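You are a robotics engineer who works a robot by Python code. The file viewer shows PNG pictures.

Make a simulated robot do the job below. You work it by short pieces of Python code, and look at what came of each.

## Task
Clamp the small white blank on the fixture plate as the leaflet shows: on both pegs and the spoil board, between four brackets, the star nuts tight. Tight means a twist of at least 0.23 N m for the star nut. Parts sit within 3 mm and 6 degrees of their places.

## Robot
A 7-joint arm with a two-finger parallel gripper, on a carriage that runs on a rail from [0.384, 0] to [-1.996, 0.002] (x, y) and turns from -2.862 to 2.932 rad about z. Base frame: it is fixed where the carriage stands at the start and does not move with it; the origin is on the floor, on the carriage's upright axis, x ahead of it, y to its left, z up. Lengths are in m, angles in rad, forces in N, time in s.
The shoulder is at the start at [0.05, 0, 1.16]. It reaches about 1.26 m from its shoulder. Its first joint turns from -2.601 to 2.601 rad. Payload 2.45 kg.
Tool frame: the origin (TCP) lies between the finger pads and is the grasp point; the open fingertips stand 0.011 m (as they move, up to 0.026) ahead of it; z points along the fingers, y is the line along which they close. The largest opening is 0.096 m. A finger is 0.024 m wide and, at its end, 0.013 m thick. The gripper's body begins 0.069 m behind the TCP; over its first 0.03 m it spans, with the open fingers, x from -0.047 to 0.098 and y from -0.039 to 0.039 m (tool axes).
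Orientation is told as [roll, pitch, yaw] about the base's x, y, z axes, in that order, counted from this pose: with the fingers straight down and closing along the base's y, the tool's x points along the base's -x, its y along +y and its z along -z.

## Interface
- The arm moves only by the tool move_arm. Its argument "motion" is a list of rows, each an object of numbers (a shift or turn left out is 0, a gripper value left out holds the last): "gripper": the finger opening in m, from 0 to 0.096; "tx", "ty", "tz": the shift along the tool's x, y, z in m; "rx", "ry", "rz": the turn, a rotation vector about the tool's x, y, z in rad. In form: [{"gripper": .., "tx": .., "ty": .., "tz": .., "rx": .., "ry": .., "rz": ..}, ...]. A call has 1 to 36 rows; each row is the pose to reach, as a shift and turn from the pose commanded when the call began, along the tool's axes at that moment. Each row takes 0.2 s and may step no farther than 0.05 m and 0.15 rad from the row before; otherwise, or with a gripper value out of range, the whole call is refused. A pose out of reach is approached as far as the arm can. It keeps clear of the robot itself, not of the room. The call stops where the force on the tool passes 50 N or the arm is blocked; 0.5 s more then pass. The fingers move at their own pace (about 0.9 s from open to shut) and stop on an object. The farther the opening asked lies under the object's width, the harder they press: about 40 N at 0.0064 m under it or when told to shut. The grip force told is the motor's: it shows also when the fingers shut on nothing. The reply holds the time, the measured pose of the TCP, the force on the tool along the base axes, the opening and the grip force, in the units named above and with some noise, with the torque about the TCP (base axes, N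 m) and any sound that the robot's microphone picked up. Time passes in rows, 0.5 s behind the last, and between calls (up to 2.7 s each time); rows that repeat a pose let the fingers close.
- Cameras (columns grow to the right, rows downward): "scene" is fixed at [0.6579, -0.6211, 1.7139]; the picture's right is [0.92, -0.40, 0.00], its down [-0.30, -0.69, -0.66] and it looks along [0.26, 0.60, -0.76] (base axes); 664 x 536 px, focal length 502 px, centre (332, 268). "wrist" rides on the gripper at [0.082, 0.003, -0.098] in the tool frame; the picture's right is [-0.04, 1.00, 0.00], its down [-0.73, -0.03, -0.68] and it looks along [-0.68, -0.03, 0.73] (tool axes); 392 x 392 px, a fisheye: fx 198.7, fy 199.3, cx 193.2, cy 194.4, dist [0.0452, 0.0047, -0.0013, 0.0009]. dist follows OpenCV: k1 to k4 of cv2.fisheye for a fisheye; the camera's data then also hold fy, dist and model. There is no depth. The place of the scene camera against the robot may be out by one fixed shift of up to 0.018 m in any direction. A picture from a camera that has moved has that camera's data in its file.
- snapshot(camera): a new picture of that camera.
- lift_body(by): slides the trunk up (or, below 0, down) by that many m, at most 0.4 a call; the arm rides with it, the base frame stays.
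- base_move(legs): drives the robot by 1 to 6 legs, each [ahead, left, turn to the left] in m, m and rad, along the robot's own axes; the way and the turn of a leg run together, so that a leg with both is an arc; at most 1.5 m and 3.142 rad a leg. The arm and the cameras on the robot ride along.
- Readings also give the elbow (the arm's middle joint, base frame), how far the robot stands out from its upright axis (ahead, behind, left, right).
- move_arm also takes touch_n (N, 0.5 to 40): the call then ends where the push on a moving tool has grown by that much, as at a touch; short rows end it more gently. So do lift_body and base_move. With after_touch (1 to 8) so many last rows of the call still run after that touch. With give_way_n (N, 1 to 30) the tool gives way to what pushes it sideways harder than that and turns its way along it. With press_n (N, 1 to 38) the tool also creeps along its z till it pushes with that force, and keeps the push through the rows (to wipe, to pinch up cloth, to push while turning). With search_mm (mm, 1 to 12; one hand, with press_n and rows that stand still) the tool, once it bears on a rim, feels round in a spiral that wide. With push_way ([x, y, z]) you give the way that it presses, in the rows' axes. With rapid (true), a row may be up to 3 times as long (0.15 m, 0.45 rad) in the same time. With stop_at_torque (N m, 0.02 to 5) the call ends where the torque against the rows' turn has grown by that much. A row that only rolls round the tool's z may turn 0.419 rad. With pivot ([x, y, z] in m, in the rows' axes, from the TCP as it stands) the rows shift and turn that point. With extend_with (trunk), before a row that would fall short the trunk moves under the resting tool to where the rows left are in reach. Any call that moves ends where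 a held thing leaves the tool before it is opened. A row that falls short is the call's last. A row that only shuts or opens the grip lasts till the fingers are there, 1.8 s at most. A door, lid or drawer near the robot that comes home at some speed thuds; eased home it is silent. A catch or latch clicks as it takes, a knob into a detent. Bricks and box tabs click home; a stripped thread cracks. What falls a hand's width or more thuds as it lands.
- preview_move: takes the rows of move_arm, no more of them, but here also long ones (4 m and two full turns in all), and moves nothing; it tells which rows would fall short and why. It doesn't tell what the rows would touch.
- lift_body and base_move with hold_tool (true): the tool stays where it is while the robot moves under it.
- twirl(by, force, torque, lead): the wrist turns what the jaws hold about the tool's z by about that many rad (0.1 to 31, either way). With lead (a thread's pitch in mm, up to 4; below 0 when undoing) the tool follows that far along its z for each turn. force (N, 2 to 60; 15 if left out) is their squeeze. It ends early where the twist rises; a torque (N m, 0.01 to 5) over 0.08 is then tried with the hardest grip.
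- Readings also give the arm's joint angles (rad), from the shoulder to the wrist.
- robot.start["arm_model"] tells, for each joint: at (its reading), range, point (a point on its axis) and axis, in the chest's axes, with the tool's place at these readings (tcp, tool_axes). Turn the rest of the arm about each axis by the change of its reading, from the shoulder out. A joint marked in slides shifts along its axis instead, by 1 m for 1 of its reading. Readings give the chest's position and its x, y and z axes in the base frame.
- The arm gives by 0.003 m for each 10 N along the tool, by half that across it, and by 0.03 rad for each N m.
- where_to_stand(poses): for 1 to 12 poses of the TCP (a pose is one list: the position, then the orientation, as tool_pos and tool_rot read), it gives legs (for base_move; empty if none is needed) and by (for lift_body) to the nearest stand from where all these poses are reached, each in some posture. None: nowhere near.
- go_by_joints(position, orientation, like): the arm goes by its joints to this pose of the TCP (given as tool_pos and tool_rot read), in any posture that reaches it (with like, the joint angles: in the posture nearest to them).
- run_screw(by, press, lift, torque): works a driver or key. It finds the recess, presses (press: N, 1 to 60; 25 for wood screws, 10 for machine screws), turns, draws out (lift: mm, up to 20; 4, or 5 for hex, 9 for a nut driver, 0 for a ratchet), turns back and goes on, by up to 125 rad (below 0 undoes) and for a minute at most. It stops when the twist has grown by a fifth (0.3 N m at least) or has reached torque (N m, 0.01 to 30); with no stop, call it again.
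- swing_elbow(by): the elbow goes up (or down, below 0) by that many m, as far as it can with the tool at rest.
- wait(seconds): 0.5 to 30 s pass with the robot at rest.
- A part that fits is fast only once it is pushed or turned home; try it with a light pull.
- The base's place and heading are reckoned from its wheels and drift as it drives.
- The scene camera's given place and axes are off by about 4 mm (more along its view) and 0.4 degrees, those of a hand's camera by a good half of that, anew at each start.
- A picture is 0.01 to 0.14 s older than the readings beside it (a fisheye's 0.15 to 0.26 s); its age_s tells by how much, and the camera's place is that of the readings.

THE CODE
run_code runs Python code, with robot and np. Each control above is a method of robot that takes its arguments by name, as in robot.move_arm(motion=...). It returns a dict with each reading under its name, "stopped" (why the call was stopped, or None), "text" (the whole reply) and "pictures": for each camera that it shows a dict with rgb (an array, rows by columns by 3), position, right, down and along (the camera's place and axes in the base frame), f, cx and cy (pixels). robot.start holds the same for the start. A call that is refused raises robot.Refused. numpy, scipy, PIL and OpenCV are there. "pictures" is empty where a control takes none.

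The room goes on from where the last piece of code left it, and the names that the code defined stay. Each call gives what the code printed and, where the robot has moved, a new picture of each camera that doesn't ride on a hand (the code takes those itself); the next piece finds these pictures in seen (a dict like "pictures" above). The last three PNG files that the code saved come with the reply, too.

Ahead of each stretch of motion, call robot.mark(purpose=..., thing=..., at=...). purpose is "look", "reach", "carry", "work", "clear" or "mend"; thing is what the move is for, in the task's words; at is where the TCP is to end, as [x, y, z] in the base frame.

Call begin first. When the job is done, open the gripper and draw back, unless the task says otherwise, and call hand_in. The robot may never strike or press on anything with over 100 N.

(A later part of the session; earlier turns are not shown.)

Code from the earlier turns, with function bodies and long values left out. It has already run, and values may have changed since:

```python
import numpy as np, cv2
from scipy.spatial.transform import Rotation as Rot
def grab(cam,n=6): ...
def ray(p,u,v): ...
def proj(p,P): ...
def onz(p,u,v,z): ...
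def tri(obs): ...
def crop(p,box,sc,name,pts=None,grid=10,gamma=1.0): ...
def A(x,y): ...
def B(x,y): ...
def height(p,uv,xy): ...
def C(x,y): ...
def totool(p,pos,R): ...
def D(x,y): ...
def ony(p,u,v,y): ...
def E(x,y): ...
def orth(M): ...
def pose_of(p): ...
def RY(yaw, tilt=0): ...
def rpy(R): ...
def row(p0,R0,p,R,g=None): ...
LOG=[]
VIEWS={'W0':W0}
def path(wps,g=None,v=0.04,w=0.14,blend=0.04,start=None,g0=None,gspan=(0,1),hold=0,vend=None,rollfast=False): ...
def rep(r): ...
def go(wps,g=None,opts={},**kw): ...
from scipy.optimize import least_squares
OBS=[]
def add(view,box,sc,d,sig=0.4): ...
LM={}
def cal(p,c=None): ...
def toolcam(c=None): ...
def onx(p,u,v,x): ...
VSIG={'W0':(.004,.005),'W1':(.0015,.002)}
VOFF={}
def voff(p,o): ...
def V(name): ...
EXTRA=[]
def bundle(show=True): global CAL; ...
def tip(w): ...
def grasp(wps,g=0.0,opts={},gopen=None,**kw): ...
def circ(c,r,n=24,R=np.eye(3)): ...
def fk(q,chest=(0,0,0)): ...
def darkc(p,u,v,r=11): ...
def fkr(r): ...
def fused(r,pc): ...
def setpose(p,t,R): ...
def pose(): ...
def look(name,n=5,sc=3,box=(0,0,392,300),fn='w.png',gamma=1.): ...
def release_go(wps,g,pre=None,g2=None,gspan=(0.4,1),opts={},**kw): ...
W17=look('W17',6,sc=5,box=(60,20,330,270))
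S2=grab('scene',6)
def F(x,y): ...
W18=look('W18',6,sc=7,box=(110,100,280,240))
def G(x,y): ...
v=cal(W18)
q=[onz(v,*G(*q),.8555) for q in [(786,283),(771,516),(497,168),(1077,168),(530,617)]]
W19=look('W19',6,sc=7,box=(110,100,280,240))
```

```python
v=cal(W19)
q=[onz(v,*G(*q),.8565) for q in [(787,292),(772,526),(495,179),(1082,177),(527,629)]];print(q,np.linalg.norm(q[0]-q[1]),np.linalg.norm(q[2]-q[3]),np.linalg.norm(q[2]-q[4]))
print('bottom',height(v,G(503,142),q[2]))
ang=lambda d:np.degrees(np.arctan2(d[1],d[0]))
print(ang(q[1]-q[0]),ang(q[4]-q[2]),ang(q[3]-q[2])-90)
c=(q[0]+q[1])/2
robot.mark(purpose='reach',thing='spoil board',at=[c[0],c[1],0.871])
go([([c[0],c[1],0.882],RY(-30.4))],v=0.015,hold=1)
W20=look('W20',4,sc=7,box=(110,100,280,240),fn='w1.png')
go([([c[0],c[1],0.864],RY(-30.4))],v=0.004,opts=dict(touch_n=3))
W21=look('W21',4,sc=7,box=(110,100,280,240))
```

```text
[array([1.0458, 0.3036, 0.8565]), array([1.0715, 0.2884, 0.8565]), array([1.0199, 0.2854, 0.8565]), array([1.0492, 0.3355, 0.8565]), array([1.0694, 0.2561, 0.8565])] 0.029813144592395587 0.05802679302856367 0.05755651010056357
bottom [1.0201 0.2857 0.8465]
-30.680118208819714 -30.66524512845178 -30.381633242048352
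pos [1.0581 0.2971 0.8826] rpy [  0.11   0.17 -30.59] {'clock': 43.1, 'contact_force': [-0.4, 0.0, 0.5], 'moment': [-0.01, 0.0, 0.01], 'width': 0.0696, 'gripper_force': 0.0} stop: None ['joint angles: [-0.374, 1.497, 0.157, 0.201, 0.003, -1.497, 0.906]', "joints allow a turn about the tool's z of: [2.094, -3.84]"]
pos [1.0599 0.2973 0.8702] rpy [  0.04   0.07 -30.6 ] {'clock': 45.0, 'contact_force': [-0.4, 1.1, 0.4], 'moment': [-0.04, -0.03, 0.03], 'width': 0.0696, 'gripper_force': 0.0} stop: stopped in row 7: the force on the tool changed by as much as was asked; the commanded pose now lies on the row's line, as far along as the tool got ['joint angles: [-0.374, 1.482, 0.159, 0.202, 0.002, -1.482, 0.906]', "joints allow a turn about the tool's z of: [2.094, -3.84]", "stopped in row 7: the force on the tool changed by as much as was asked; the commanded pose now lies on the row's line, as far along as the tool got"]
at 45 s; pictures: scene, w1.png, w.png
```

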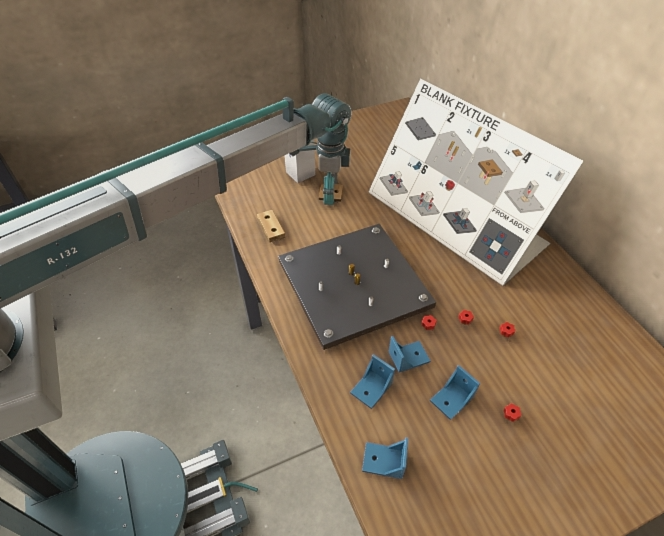

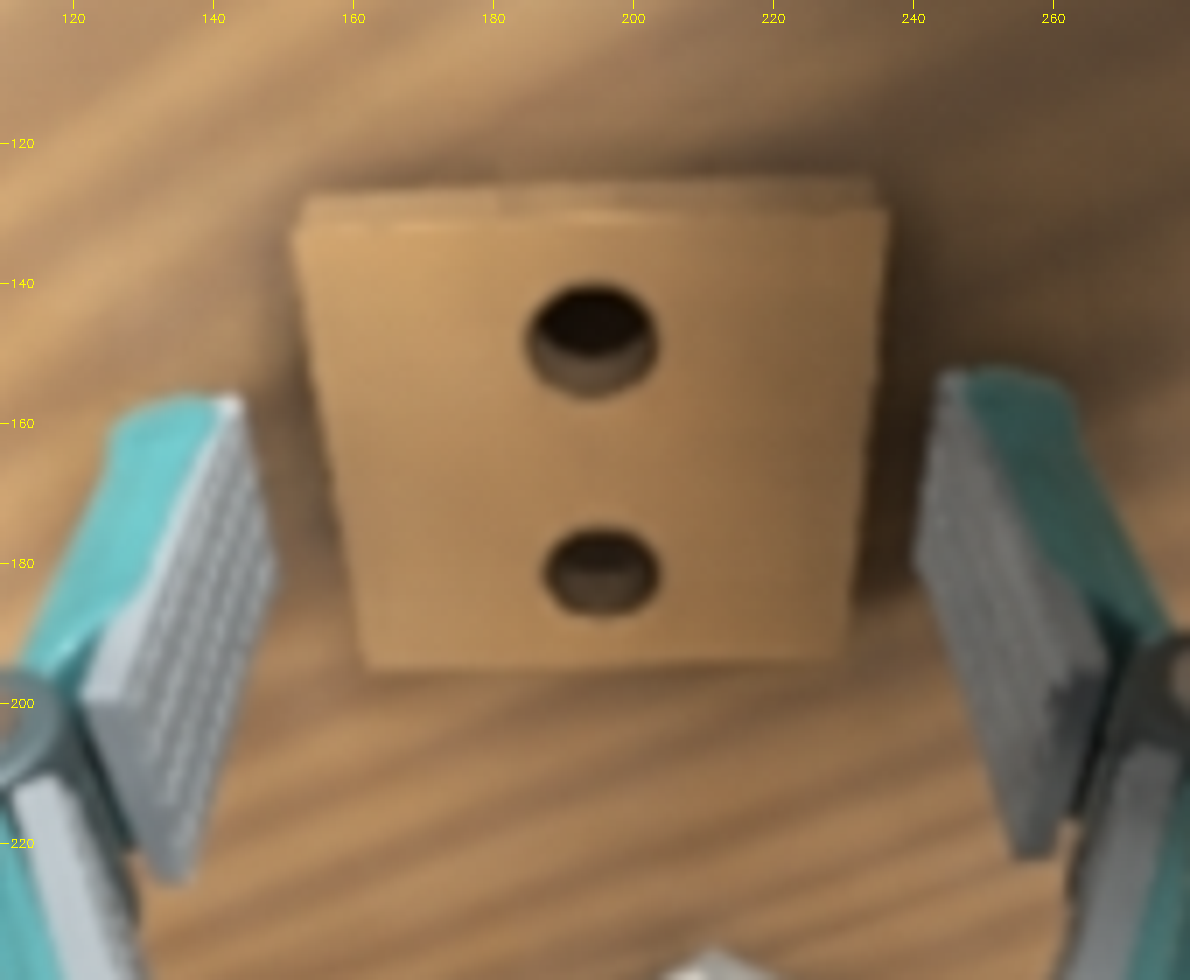

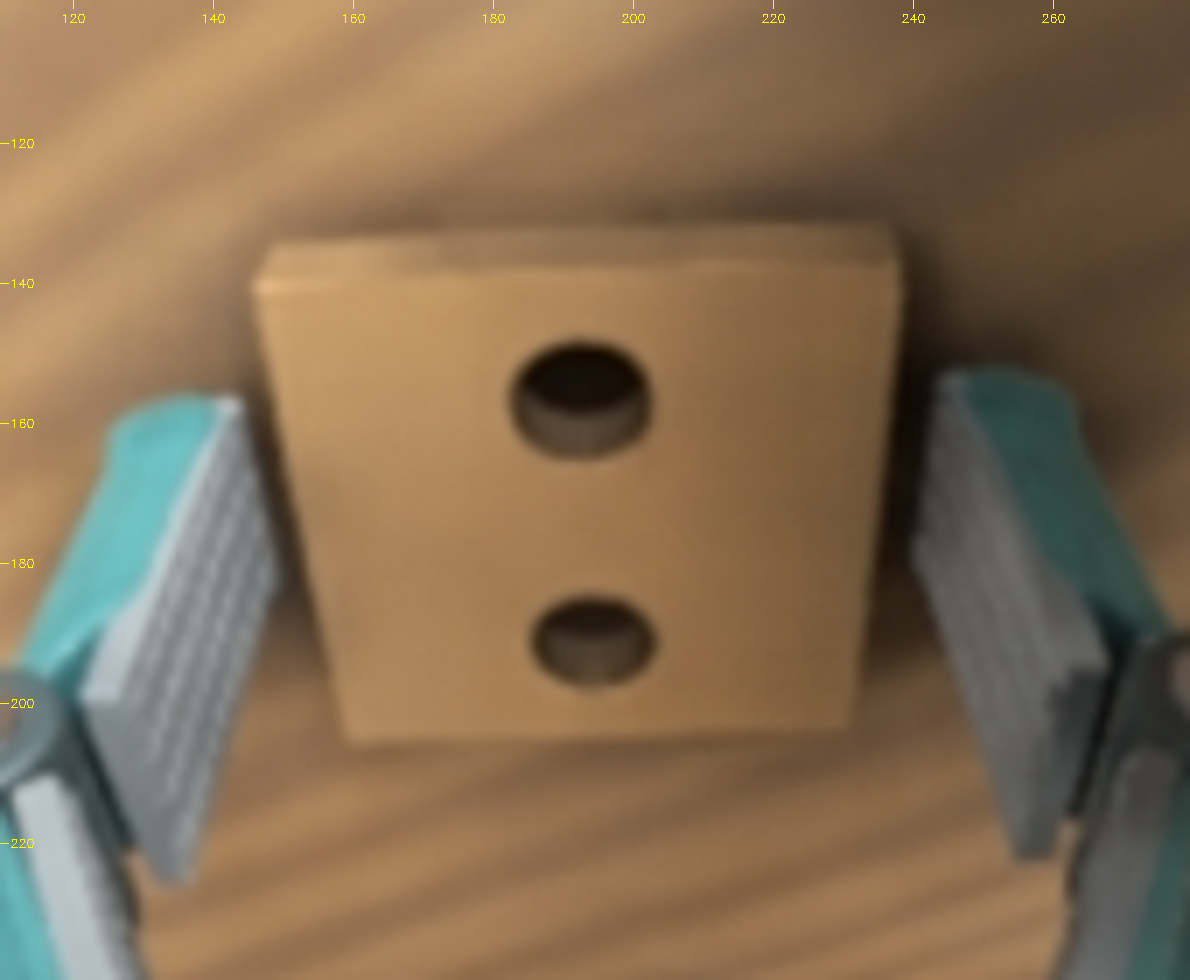

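```python
p,R=pose()
grasp([([p[0]-0.0005,p[1]-0.0005,p[2]+0.004],None)],v=0.01)
W22=look('W22',4,sc=7,box=(110,100,280,240),fn='w1.png')
p,R=pose()
robot.mark(purpose='carry',thing='spoil board',at=[0.9835,-0.002,0.892])
go([([p[0],p[1]-0.005,0.945],None),([1.03,0.2,0.95],RY(-42)),([0.9835,-0.002,0.95],RY(-90)),([0.9835,-0.002,0.932],None)],blend=0.03,v=0.035,hold=1)
W23=look('W23',6,sc=6,box=(85,40,305,240))
```

```text
pos [1.0591 0.2971 0.8743] rpy [  0.13   0.06 -30.58] {'clock': 46.6, 'contact_force': [-0.2, -0.4, -0.3], 'moment': [0.0, -0.02, -0.03], 'width': 0.0581, 'gripper_force': 40.3} stop: None ['mean force: [-0.03, -0.02, 0.21]', 'joint angles: [-0.374, 1.487, 0.159, 0.201, 0.002, -1.485, 0.906]', "joints allow a turn about the tool's z of: [2.094, -3.84]"]
pos [ 0.9856 -0.004   0.9322] rpy [  0.31  -0.39 -89.65] {'clock': 49.9, 'contact_force': [-0.3, -0.4, -0.4], 'moment': [0.0, -0.01, -0.03], 'width': 0.0581, 'gripper_force': 40.1} stop: None ['joint angles: [0.002, 1.555, 0.094, 0.133, -0.007, -1.55, 1.562]', "joints allow a turn about the tool's z of: [1.396, -4.538]"]
at 50 s; pictures: scene, w1.png, w.png
```

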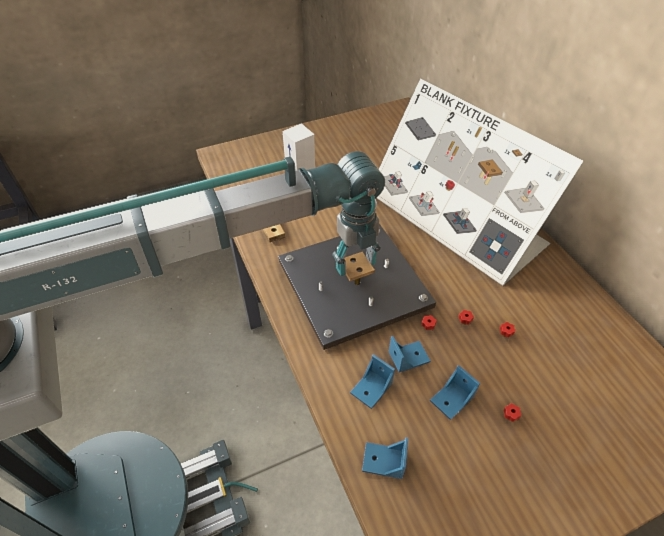

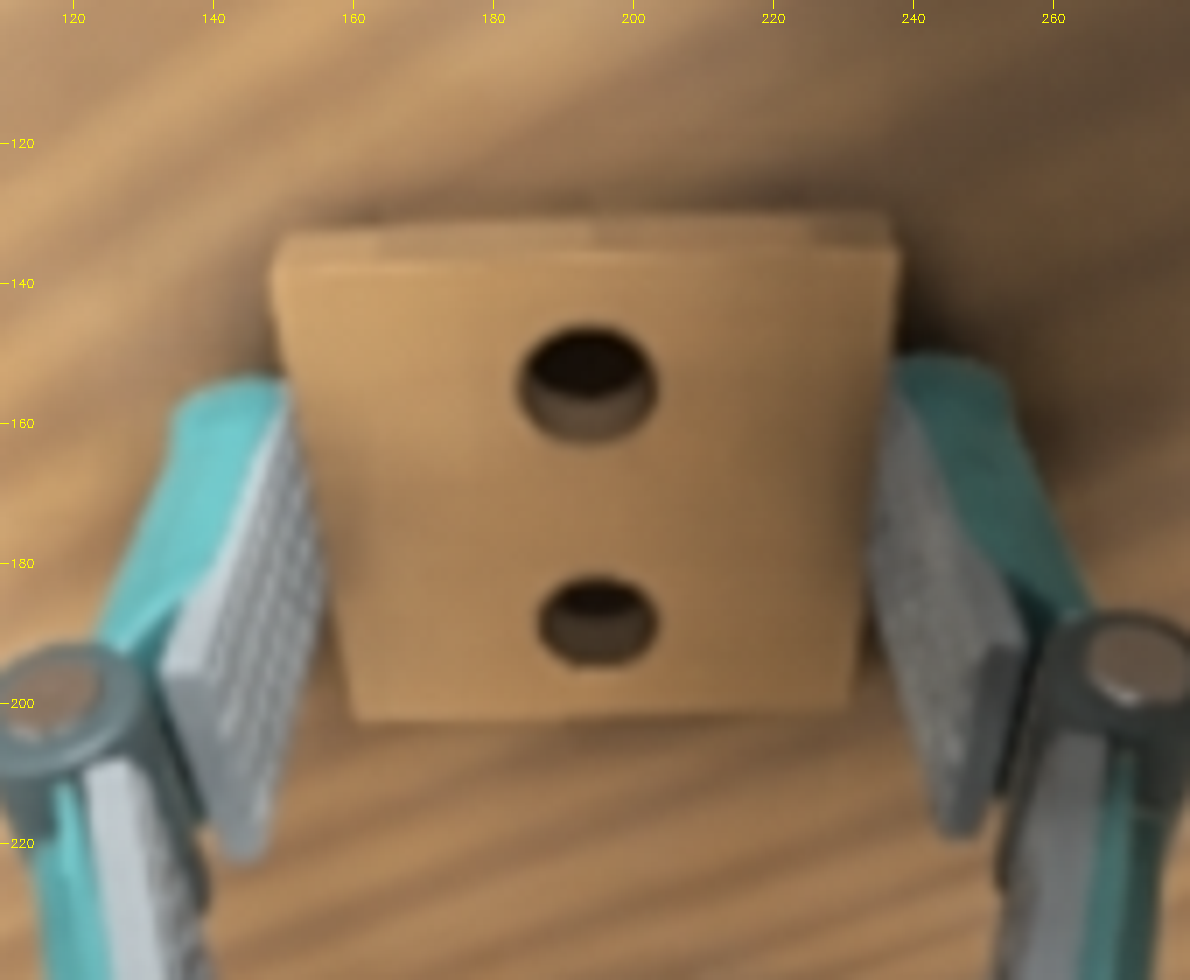

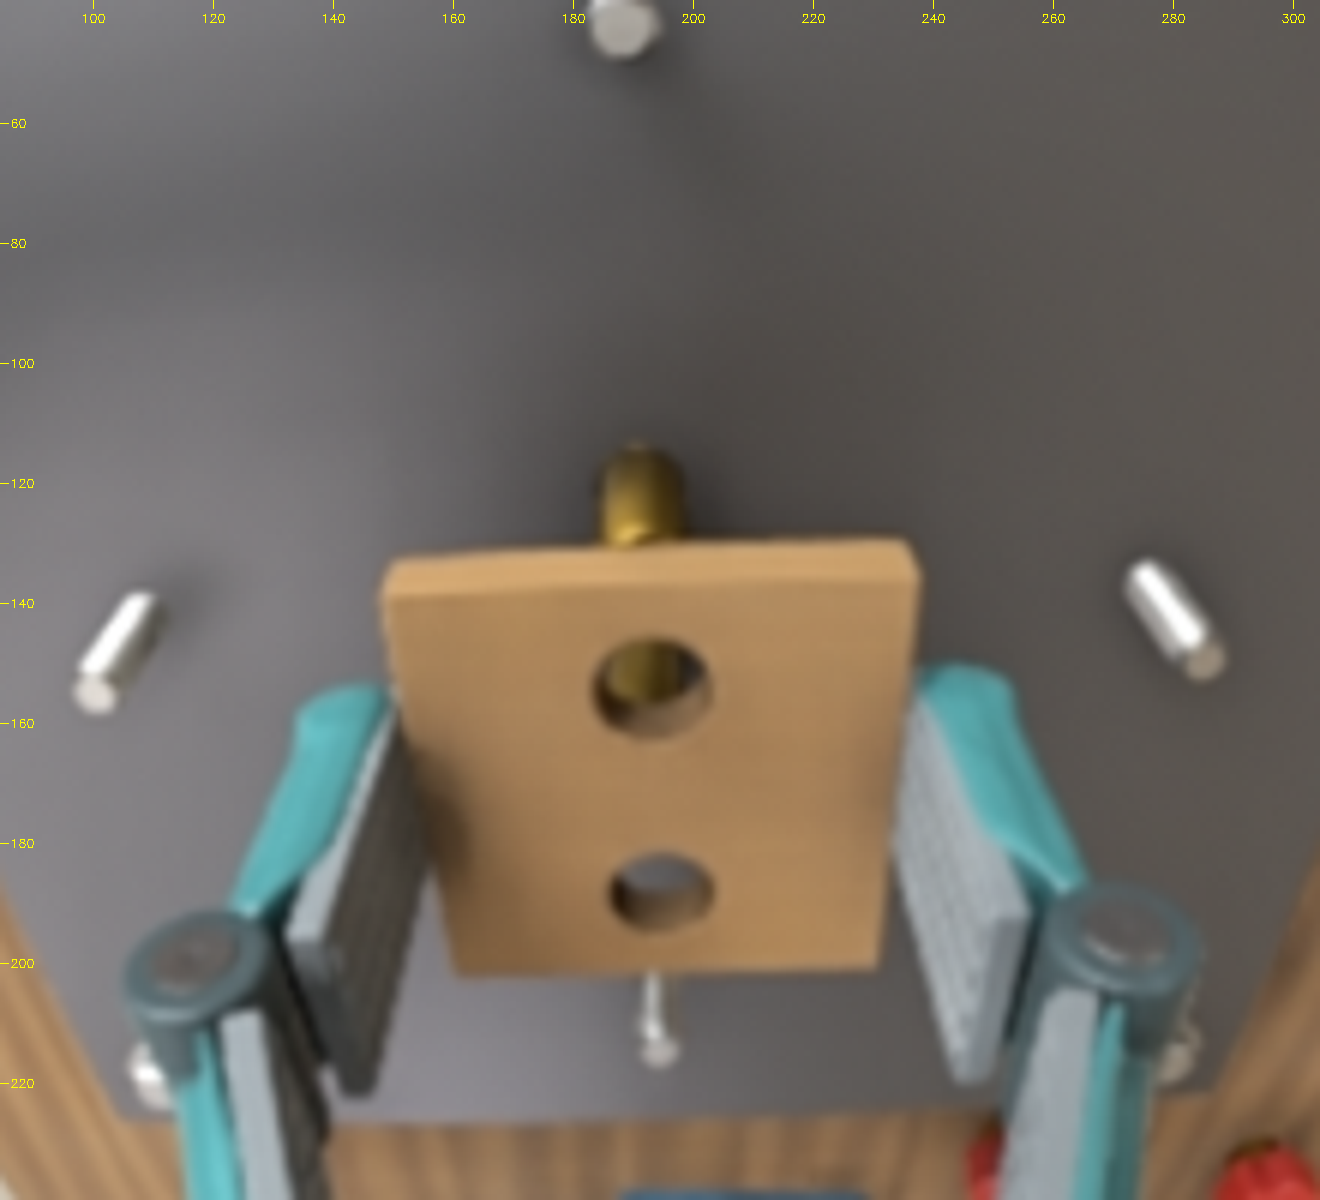

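```python
def px(box,sc,d): return {k:(box[0]+x/sc-.5,box[1]+y/sc-.5) for k,(x,y) in d.items()}
def locate(name,uv,sig=.35):
    v=cal({k:x for k,x in VIEWS[name].items()});P=np.array([LM[k] for k in uv]);U=np.array(list(uv.values()))
    f=lambda o:np.r_[((proj(voff(v,o),P)-U)/sig).ravel(),o[:3]/.0012,o[3:]/.0015]
    s=least_squares(f,np.zeros(6),x_scale=.001);VOFF[name]=s.x
    t,R=pose_of(VIEWS[name]);M=Rot.from_rotvec(s.x[3:]).as_matrix()
    t2=v['position']+s.x[:3]+M@(t-v['position'])
    print('locate',t2,rpy(M@R).round(2),'shift mm',((t2-t)*1000).round(1),'res',(s.fun[:-6]*sig).round(1))
    return t2,M@R
def fitobj(v,P,U,t0,R0,st=.01,sr=(.01,.01,.05),sig=.35):
    P=np.array(P,float);U=np.array(U)
    f=lambda o:np.r_[((proj(v,t0+o[:3]+P@(R0@Rot.from_rotvec(o[3:]).as_matrix()).T)-U)/sig).ravel(),o[:3]/np.array(st),o[3:]/np.array(sr)]
    s=least_squares(f,np.zeros(6),x_scale=.001);o=s.x
    print('fit',t0+o[:3],'rot deg',np.degrees(o[3:]).round(2),'res',(s.fun[:-6]*sig).round(1))
    return t0+o[:3],R0@Rot.from_rotvec(o[3:]).as_matrix()
d=dict(studL=(622,30),studN=(94,695),studF=(1204,662),studR=(658,1051),cNR=(122,1121),cFR=(1210,1091))
add('W23',(85,40),6,d,.3);VSIG['W23']=(.0005,.001)
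t,R=locate('W23',px((85,40),6,d))
T=toolcam()
u=px((85,40),6,dict(a=(652,687),b=(661,892),c=(380,601),d=(922,578),e=(876,968),f=(457,977)))
ob,oR=fitobj(T,[[.015,0,0],[-.015,0,0],[.029,-.029,0],[.029,.029,0],[-.029,.029,0],[-.029,-.029,0]],list(u.values()),np.array([0,0,.017]),np.eye(3),sr=(.004,.004,.02))
v=V('W16');print('pegs',[onz(v,o[2],o[3],.8925) for o in OBS if o[1] in('pegL','pegR')])
print('board centre now',t+R@ob)
```

```text
locate [ 0.9848 -0.0032  0.9357] [  0.29  -0.46 -89.55] shift mm [-0.8  0.8  3.5] res [-0.2 -0.6  0.2  0.2 -0.4 -0.2  0.2  0.7  0.4  0.1  0.   0.2]
fit [-0.0017 -0.0004  0.0188] rot deg [-0.03  0.08 -0.03] res [ 0.2  1.1  0.2  0.4  0.1 -0.8 -0.5 -0.2  0.1 -0.5 -0.2  0.1]
pegs [array([0.9831, 0.0128, 0.8925]), array([ 0.9828, -0.0173,  0.8925])]
board centre now [ 0.9846 -0.0051  0.9169]
at 50 s; pictures: none, as the robot has not moved
```

```python
p,R=pose()
go([([p[0]-0.0016,p[1]+0.0035,0.922],RY(-90))],v=0.008,hold=1)
W24=look('W24',6,sc=6,box=(85,30,305,240))
```

```text
pos [0.9837 0.0004 0.9226] rpy [ -0.09  -0.2  -90.15] {'clock': 50.9, 'contact_force': [0.0, 0.8, -1.1], 'moment': [0.0, -0.03, -0.02], 'width': 0.0581, 'gripper_force': 40.0} stop: None ['joint angles: [-0.003, 1.541, 0.094, 0.133, -0.003, -1.543, 1.576]', "joints allow a turn about the tool's z of: [1.396, -4.538]"]
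at 51 s; pictures: scene, w.png
```

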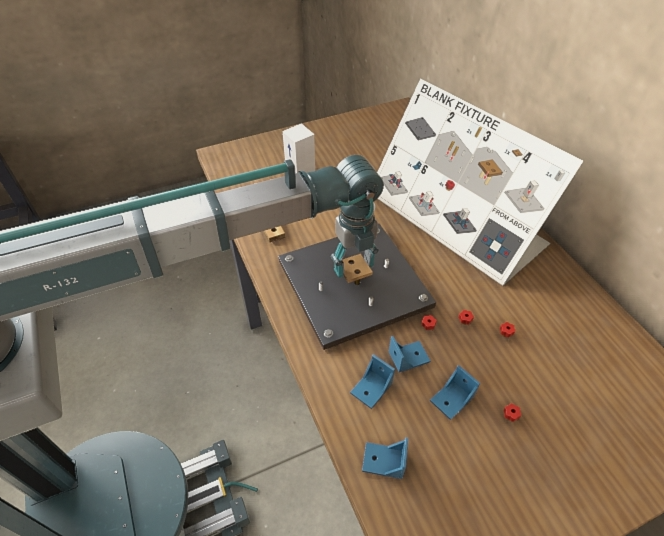

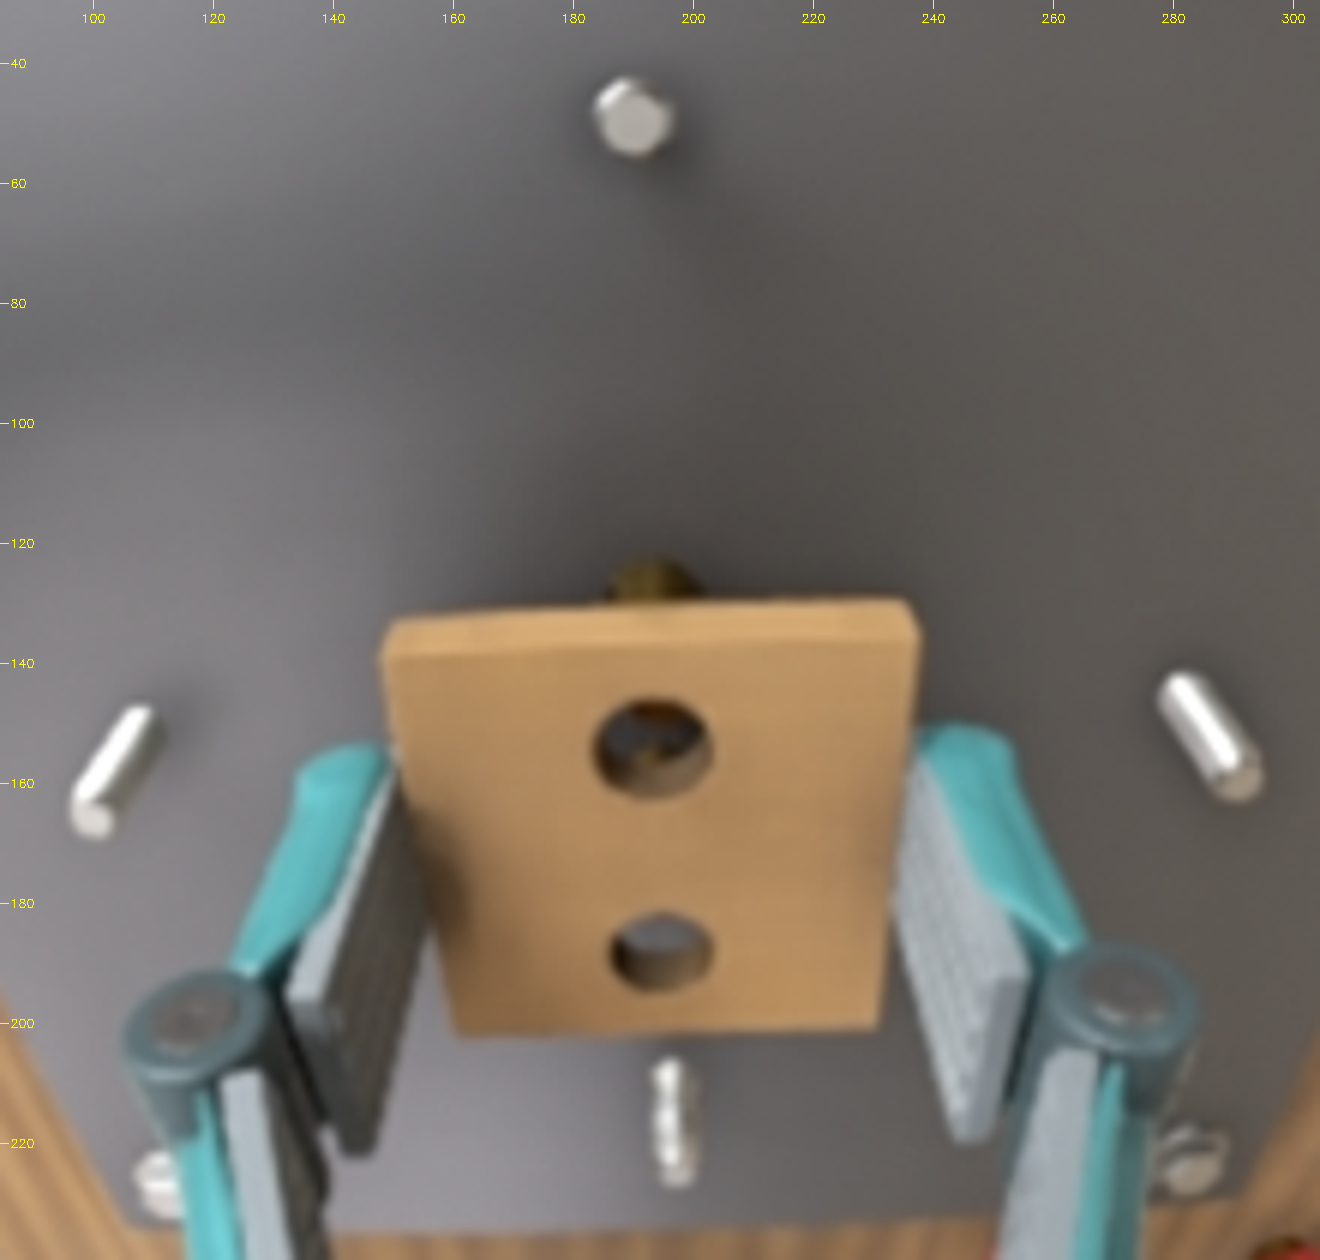

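```python
d=dict(studL=(635,123),studN=(91,821),studF=(1238,782),studR=(678,1173),cNR=(131,1231),cFR=(1240,1197))
add('W24',(85,30),6,d,.3)
add('W19',(110,100),7,dict(Bh1=(787,292),Bh2=(772,526),Bc1=(495,179),Bc2=(1082,177),Bc4=(527,629)),.3)
add('W20',(110,100),7,dict(Bh1=(592,342),Bh2=(602,573),Bc1=(291,235),Bc2=(891,211),Bc3=(845,658),Bc4=(364,671)),.3)
add('W21',(110,100),7,dict(Bh1=(582,402),Bh2=(594,642),Bc1=(253,290),Bc2=(906,265),Bc3=(850,728),Bc4=(347,744)),.3)
for n in VIEWS:
    if n not in VSIG and n!='S': VSIG[n]=(.0005,.001)
for n in('W12','W16'):VSIG[n]=(.003,.002)
for n in('W2','W3','W5','W13','W17'):VSIG[n]=(.0012,.0015)
EXTRA.append(lambda L:np.array([np.linalg.norm(L['studN']-L['studF'])-.16,np.linalg.norm(L['studL']-L['studR'])-.16,np.linalg.norm(L['cNL']-L['cFL'])-.26,np.linalg.norm(L['cNR']-L['cFR'])-.26,np.linalg.norm(L['cNL']-L['cNR'])-.26])/.0004)
EXTRA.append(lambda L:np.array([(np.linalg.norm(L['Bh1']-L['Bh2'])-.03)/.0001,(np.linalg.norm(L['Bc1']-L['Bc2'])-.058)/.0003]))
bundle(('c','stud','hole','B'))
print({k:(v*1000).round(1) for k,v in VOFF.items()})
T=toolcam()
ob,oR=fitobj(T,[[.015,0,0],[-.015,0,0],[.029,-.029,0],[.029,.029,0],[-.029,.029,0],[-.029,-.029,0]],list(u.values()),np.array([0,0,.017]),np.eye(3),sr=(.004,.004,.02))
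t,R=locate('W24',px((85,30),6,d));PC=np.mean([LM[k] for k in('studN','studF','studL','studR')],0)
print('board centre now',t+R@ob,'plate centre',PC)
```

```text
cal [-0.5 -1.3  1.1 -1.4  2.4 -1.7 -6.9 -7.   2.7 -3.1  1.6 -6.7] 
sd [0.9 0.2 0.9 1.6 2.  1.8 3.7 3.  4.  3.3 3.6 2.5] rms 0.6332726816685599
Bc1 [1.0214 0.2851 0.856 ] [0.9 0.8 1.7] maxerr 0.1
Bc2 [1.0505 0.3353 0.8566] [1.1 0.6 1.6] maxerr 0.2
Bc3 [1.1016 0.3053 0.8549] [5.4 1.8 5.7] maxerr 0.1
Bc4 [1.0705 0.256  0.8566] [1.7 1.5 2.3] maxerr 0.4
Bh1 [1.0474 0.3033 0.8564] [1.2 0.8 2. ] maxerr 0.2
Bh2 [1.0733 0.288  0.8561] [1.2 0.8 1.6] maxerr 0.2
cFL [1.1141 0.1265 0.8651] [0.6 1.1 1.1] maxerr 0.8
cFR [ 1.1134 -0.1326  0.8648] [0.7 1.2 1.1] maxerr 0.4
cNL [0.854  0.1271 0.8649] [0.5 1.  1.1] maxerr 0.2
cNR [ 0.8536 -0.133   0.8649] [0.7 1.  1.1] maxerr 0.6
holeL [0.9836 0.0118 0.8649] [0.4 1.  1.1] maxerr 0.5
holeR [ 0.9835 -0.0177  0.8648] [0.4 1.  1.1] maxerr 0.4
studF [ 1.0634 -0.0029  0.889 ] [0.4 1.  1. ] maxerr 0.5
studL [0.9839 0.077  0.8892] [0.4 1.  1. ] maxerr 0.5
studN [ 0.9036 -0.003   0.8891] [0.4 1.  1. ] maxerr 0.6
studR [ 0.9834 -0.083   0.889 ] [0.5 1.  1.1] maxerr 0.6
{'S': array([-0., -0.,  0., -0.,  0., -0.]), 'W0': array([-0.6, -0.4,  1.2,  0.1,  0.7, -0. ]), 'W1': array([-1.6, -0.2,  0.3, -0.3,  1.4, -0.8]), 'W2': array([ 0.5,  1.7, -0. , -0.3,  0.3,  7.1]), 'W3': array([ 0.4,  0.6,  0.7,  0.6,  0.1, -0.2]), 'W4': array([ 0.4,  0.1, -0.7,  0.2, -0.2,  0.1]), 'W5': array([ 0.8,  0.2, -2.2,  0.3, -0.1, -0.2]), 'W12': array([-0.1, -1.5, -3.1,  0.3, -1. , -0.3]), 'W13': array([ 0.7, -1.2,  0.1,  0.2, -0.3, -0.4]), 'W16': array([ 0.8,  0. , -3.3,  0.5,  0.5, -1.7]), 'W17': array([-1.5, -0.7,  0.1, -0.4,  0.1, -0.1]), 'W23': array([-0.3,  0.4,  1.3, -0.5,  0.2,  0.8]), 'W19': array([ 0.1,  0.6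,  0. ,  0.3, -0.1,  0.1]), 'W20': array([ 0.3, -0.5,  0.1, -0.2, -0.1,  0.1]), 'W21': array([-0.4, -0.1, -0.1,  0. ,  0.2, -0.2]), 'W24': array([-0.2, -0.6,  0.1, -0.3, -0.2, -0.4])}
fit [-0.0033 -0.0004  0.0188] rot deg [-0.02  0.09 -0.04] res [ 0.2  1.1  0.2  0.4  0.1 -0.8 -0.5 -0.2  0.1 -0.4 -0.2  0.1]
locate [ 0.9835 -0.0003  0.9227] [ -0.07  -0.21 -90.19] shift mm [-0.2 -0.6  0.1] res [-0.1  0.1  0.2 -0.1  0.3 -0.2 -0.2  0.3  0.1 -0.2 -0.4  0.1]
board centre now [ 0.983  -0.0036  0.9039] plate centre [ 0.9836 -0.003   0.8891]
at 51 s; pictures: none, as the robot has not moved
```

```python
p,R=pose();tg=p[:2]+[0.0003,0.0005]
r=go([([*tg,0.921],RY(-90.1)),([*tg,0.888],None)],v=0.005,blend=0,opts=dict(touch_n=5))
W25=look('W25',4,sc=6,box=(85,30,305,240))
```

```text
pos [0.9833 0.0018 0.8937] rpy [  0.13   0.19 -90.07] {'clock': 53.2, 'contact_force': [0.2, -0.6, 1.0], 'moment': [-0.02, -0.01, 0.01], 'width': 0.0581, 'gripper_force': 39.9} stop: stopped in row 9: the force on the tool changed by as much as was asked; the commanded pose now lies on the row's line, as far along as the tool got ['joint angles: [-0.003, 1.499, 0.094, 0.133, 0.003, -1.497, 1.574]', "joints allow a turn about the tool's z of: [1.396, -4.538]", "stopped in row 9: the force on the tool changed by as much as was asked; the commanded pose now lies on the row's line, as far along as the tool got"]
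at 53 s; pictures: scene, w.png
```

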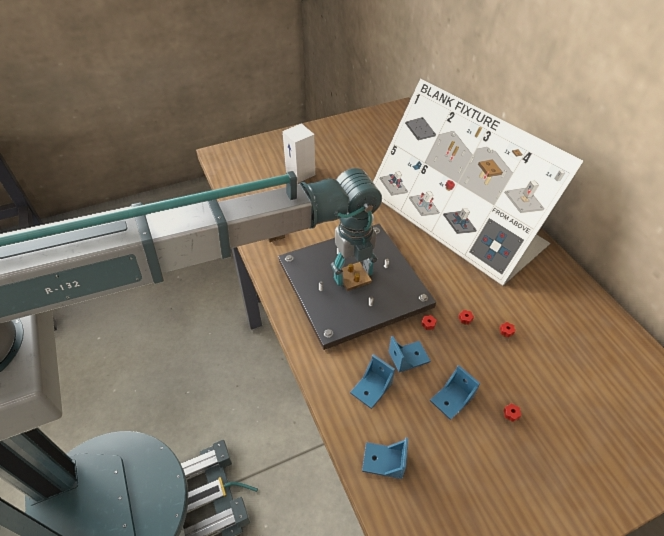

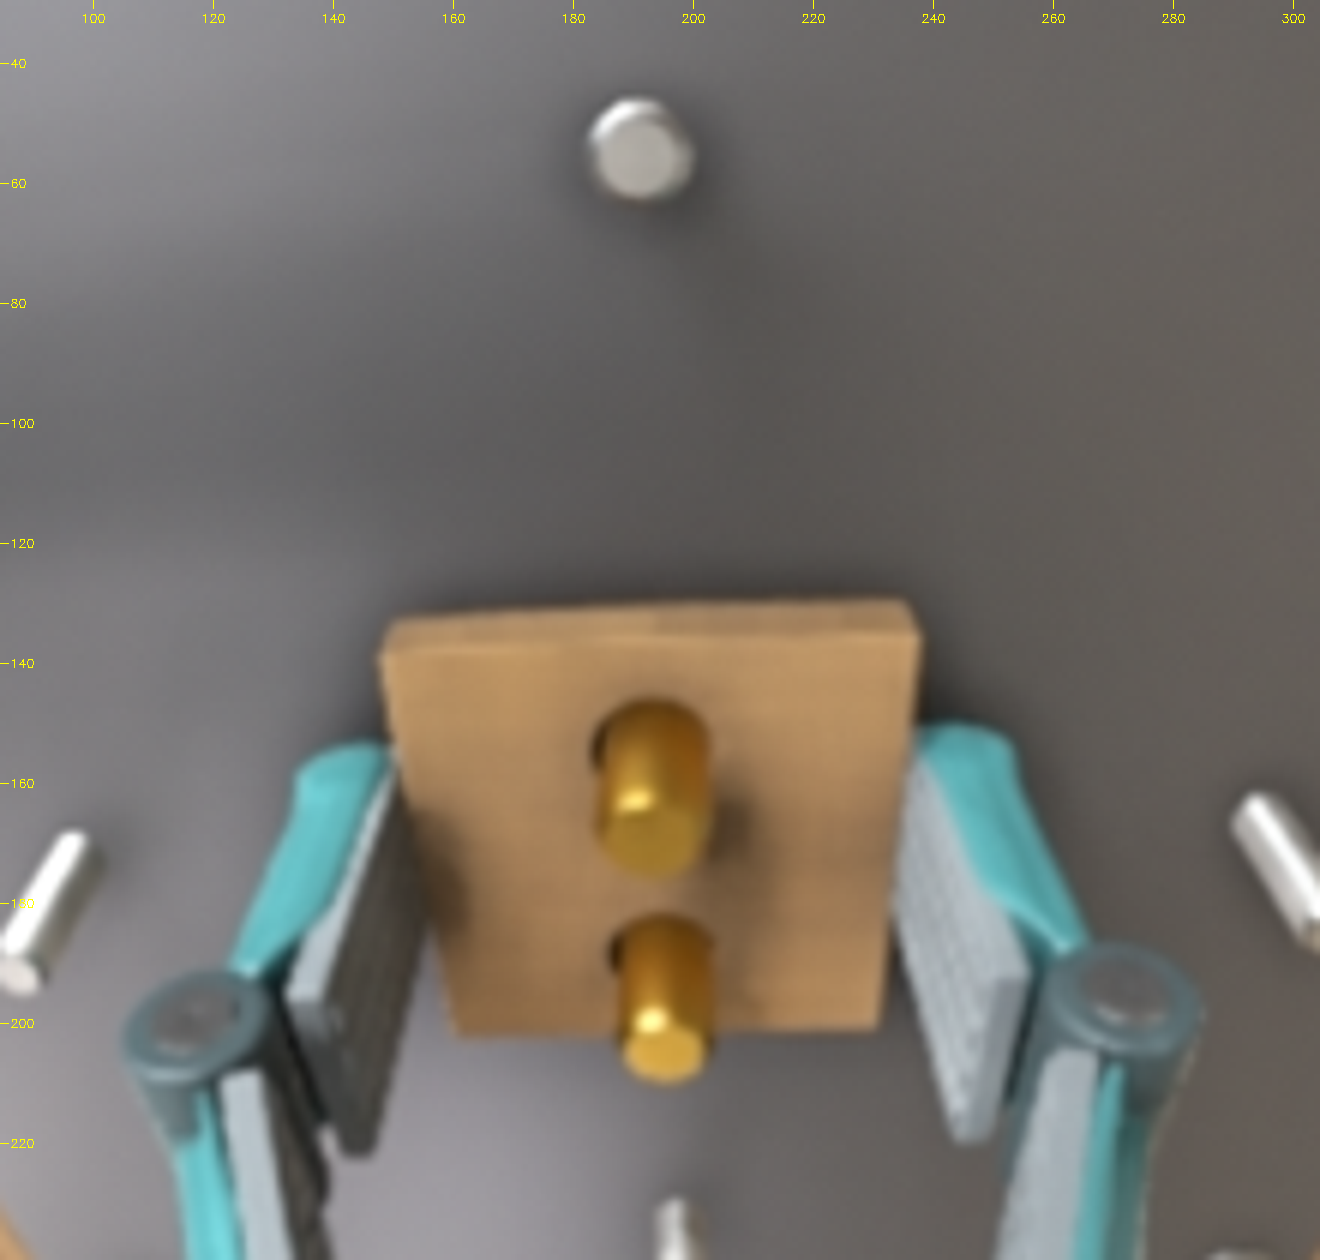

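```python
p,R=pose()
robot.mark(purpose='clear',thing='spoil board',at=[p[0],p[1],0.95])
release_go([([p[0],p[1]+0.004,0.95],None)],0.078,v=0.035)
S3=grab('scene',3);crop(S3,(235,110,445,355),4,'a.png',pts=proj(V('S'),[LM[k] for k in('kb1','kb2','kt2','kt3','kt4')]))
robot.mark(purpose='reach',thing='white blank',at=[1.018,0.403,0.970])
go([([1.0,0.2,1.03],RY(-84)),([1.018,0.403,1.03],RY(-77.7)),([1.018,0.403,1.012],None)],blend=0.05,hold=1)
W26=look('W26',6,sc=5,box=(70,30,330,270),gamma=2.0)
```

```text
pos [0.983  0.0051 0.9514] rpy [ -0.14   0.31 -90.14] {'clock': 55.2, 'contact_force': [-0.2, 0.3, 0.6], 'moment': [0.02, -0.01, -0.01], 'width': 0.0785, 'gripper_force': 0.1} stop: None ['joint angles: [-0.007, 1.583, 0.094, 0.131, 0.005, -1.585, 1.58]', "joints allow a turn about the tool's z of: [1.396, -4.538]"]
pos [1.0184 0.403  1.0113] rpy [ -0.22   0.04 -77.68] {'clock': 58.3, 'contact_force': [0.1, -0.2, 0.5], 'moment': [0.01, 0.0, 0.02], 'width': 0.0785, 'gripper_force': 0.1} stop: None ['joint angles: [-0.511, 1.653, 0.168, 0.201, 0.002, -1.656, 1.866]', "joints allow a turn about the tool's z of: [1.047, -4.887]"]
at 58 s; pictures: scene, a.png, w.png
```

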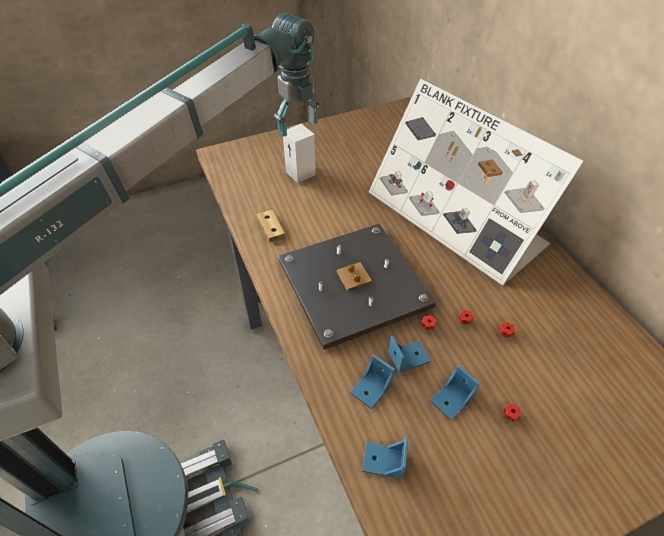

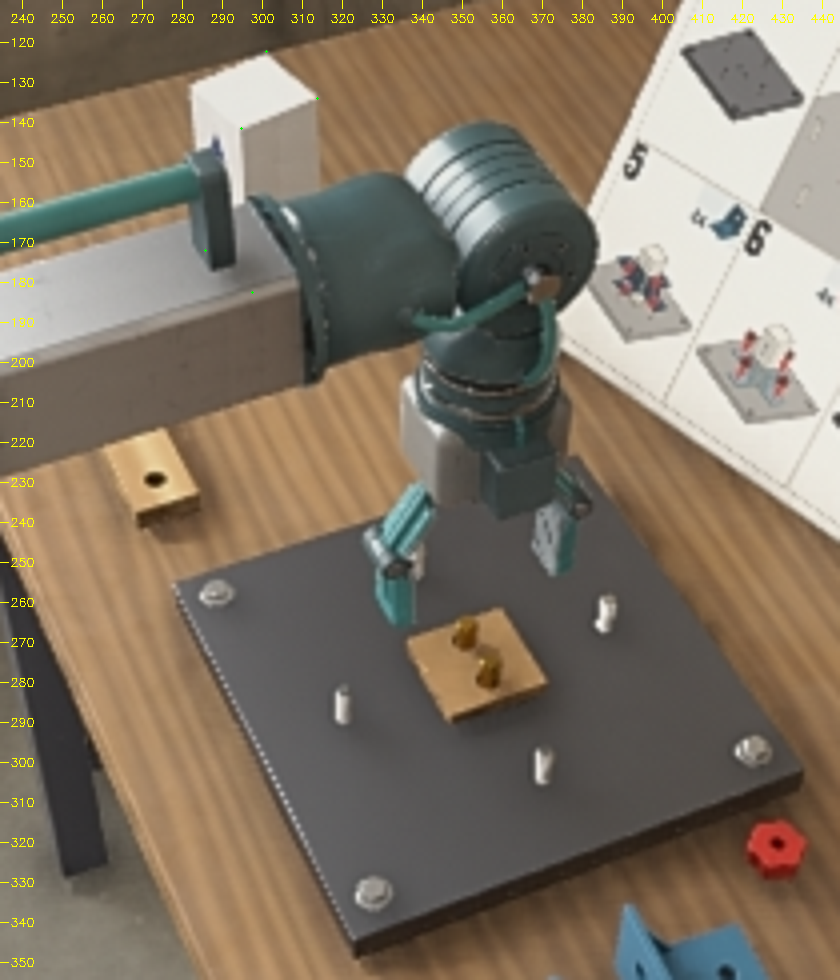

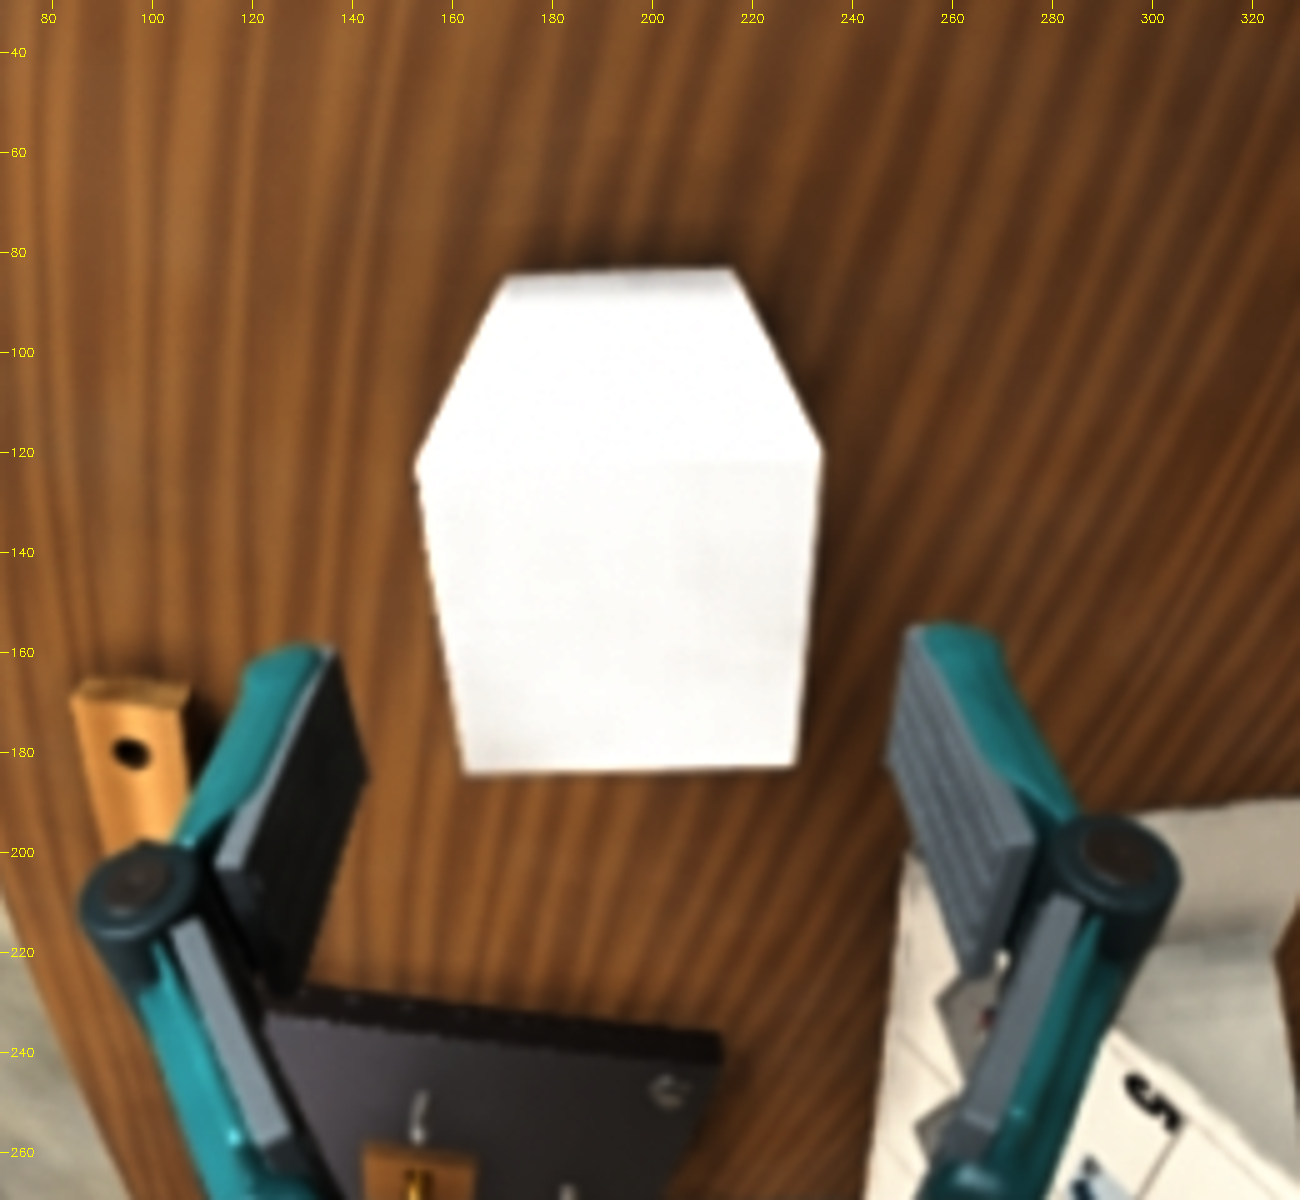

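```python
v=cal(W26);t,R=pose_of(W26)
u=px((70,30),5,dict(a=(413,465),b=(826,451),c=(797,767),d=(464,776),e=(504,275),f=(735,267)))
BP=np.array([[.029,-.029,0],[.029,.029,0],[-.029,.029,0],[-.029,-.029,0],[.029,-.029,.13],[.029,.029,.13]])
kb,kR=fitobj(v,BP,list(u.values()),np.array([1.018,.403,.977]),RY(-77.7),sr=(.002,.002,.05))
print(rpy(kR))
grasp([([kb[0],kb[1],0.970],RY(rpy(kR)[2]))],v=0.02)
W27=look('W27',6,sc=6,box=(100,70,290,250),gamma=1.0)
```

```text
fit [1.0181 0.4043 0.9756] rot deg [0.02 0.07 0.1 ] res [ 0.1 -0.3 -0.2 -0.2 -0.   0.3  0.2  0.2  0.3  0.  -0.2  0.1]
[ -0.0184   0.0651 -77.804 ]
pos [1.0187 0.4049 0.9705] rpy [  0.2   -0.22 -77.7 ] {'clock': 60.7, 'contact_force': [0.9, 0.5, 0.5], 'moment': [0.01, -0.08, -0.01], 'width': 0.0579, 'gripper_force': 40.1} stop: None ['mean force: [0.2, 0.09, -0.24]', 'joint angles: [-0.515, 1.604, 0.168, 0.199, -0.005, -1.602, 1.869]', "joints allow a turn about the tool's z of: [1.047, -4.887]"]
at 61 s; pictures: scene, w.png
```

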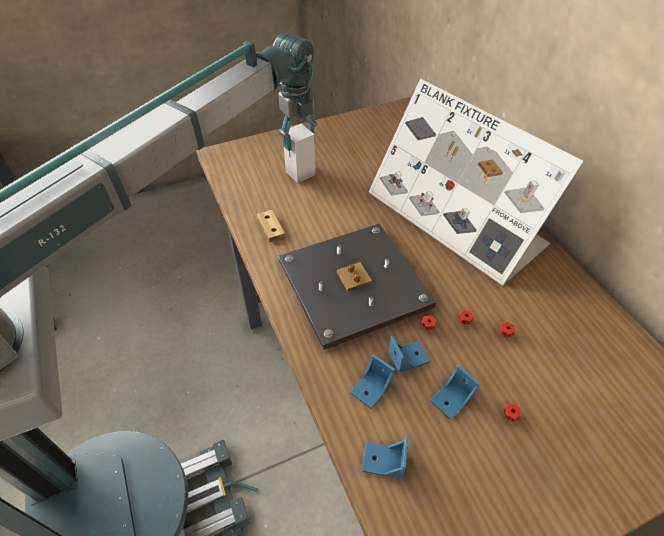

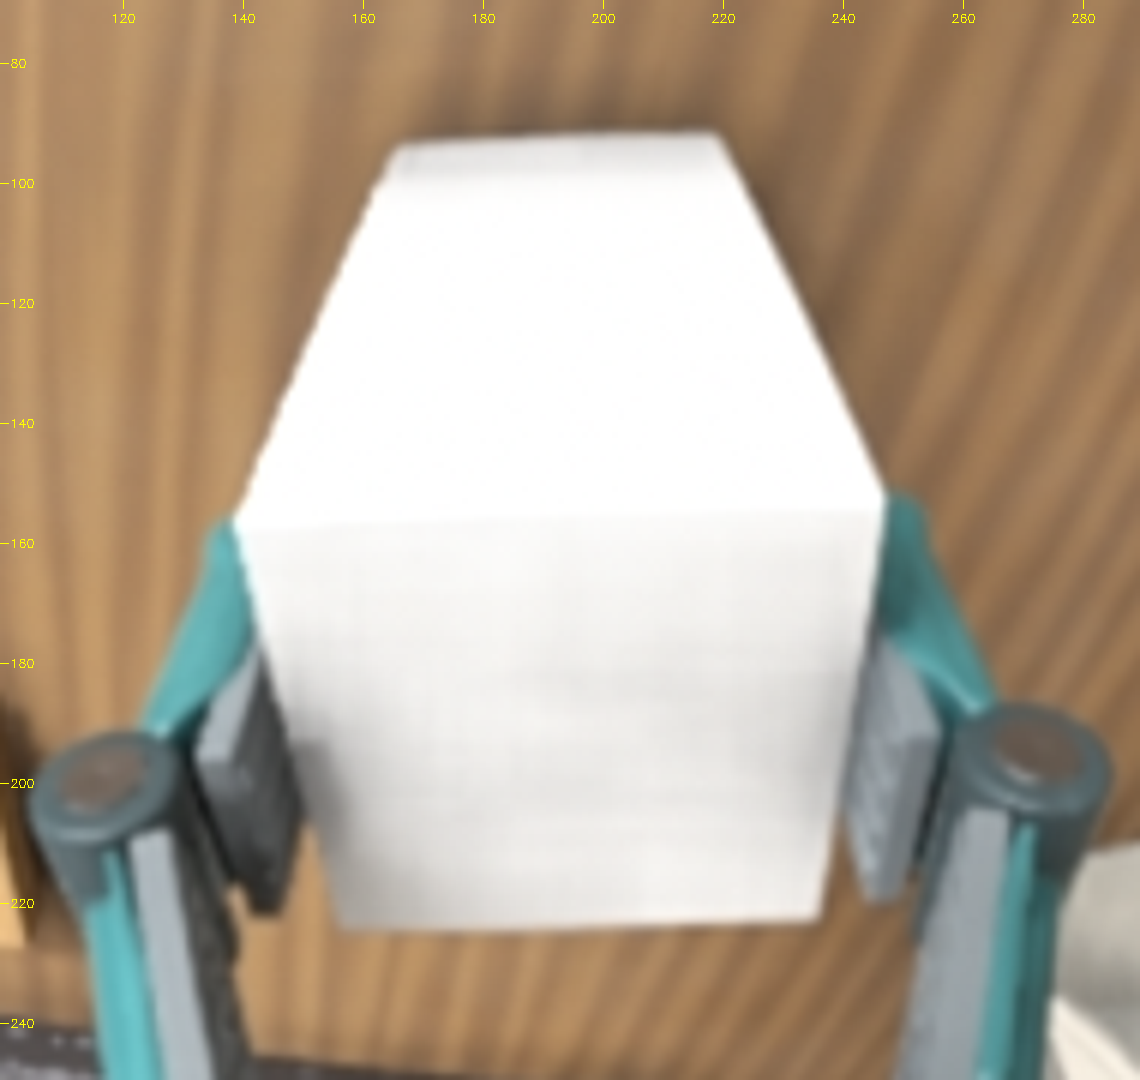

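```python
p,R=pose()
robot.mark(purpose='carry',thing='white blank',at=[0.9838,-0.0025,0.999])
go([([p[0],p[1]-0.003,1.06],None),([0.9838,-0.002,1.06],RY(-90)),([0.9838,-0.002,1.030],None)],blend=0.04,v=0.035,hold=1)
W28=look('W28',8,sc=6,box=(90,15,300,235))
S4=grab('scene',4);crop(S4,(300,200,410,320),8,'a.png')
```

```text
pos [ 0.982  -0.0032  1.029 ] rpy [ -0.22   0.01 -90.09] {'clock': 64.7, 'contact_force': [0.1, 1.2, -3.7], 'moment': [0.0, 0.0, 0.0], 'width': 0.0579, 'gripper_force': 39.1} stop: None ['joint angles: [0.003, 1.696, 0.101, 0.129, 0.0, -1.7, 1.567]', "joints allow a turn about the tool's z of: [1.396, -4.538]"]
at 65 s; pictures: scene, w.png, a.png
```

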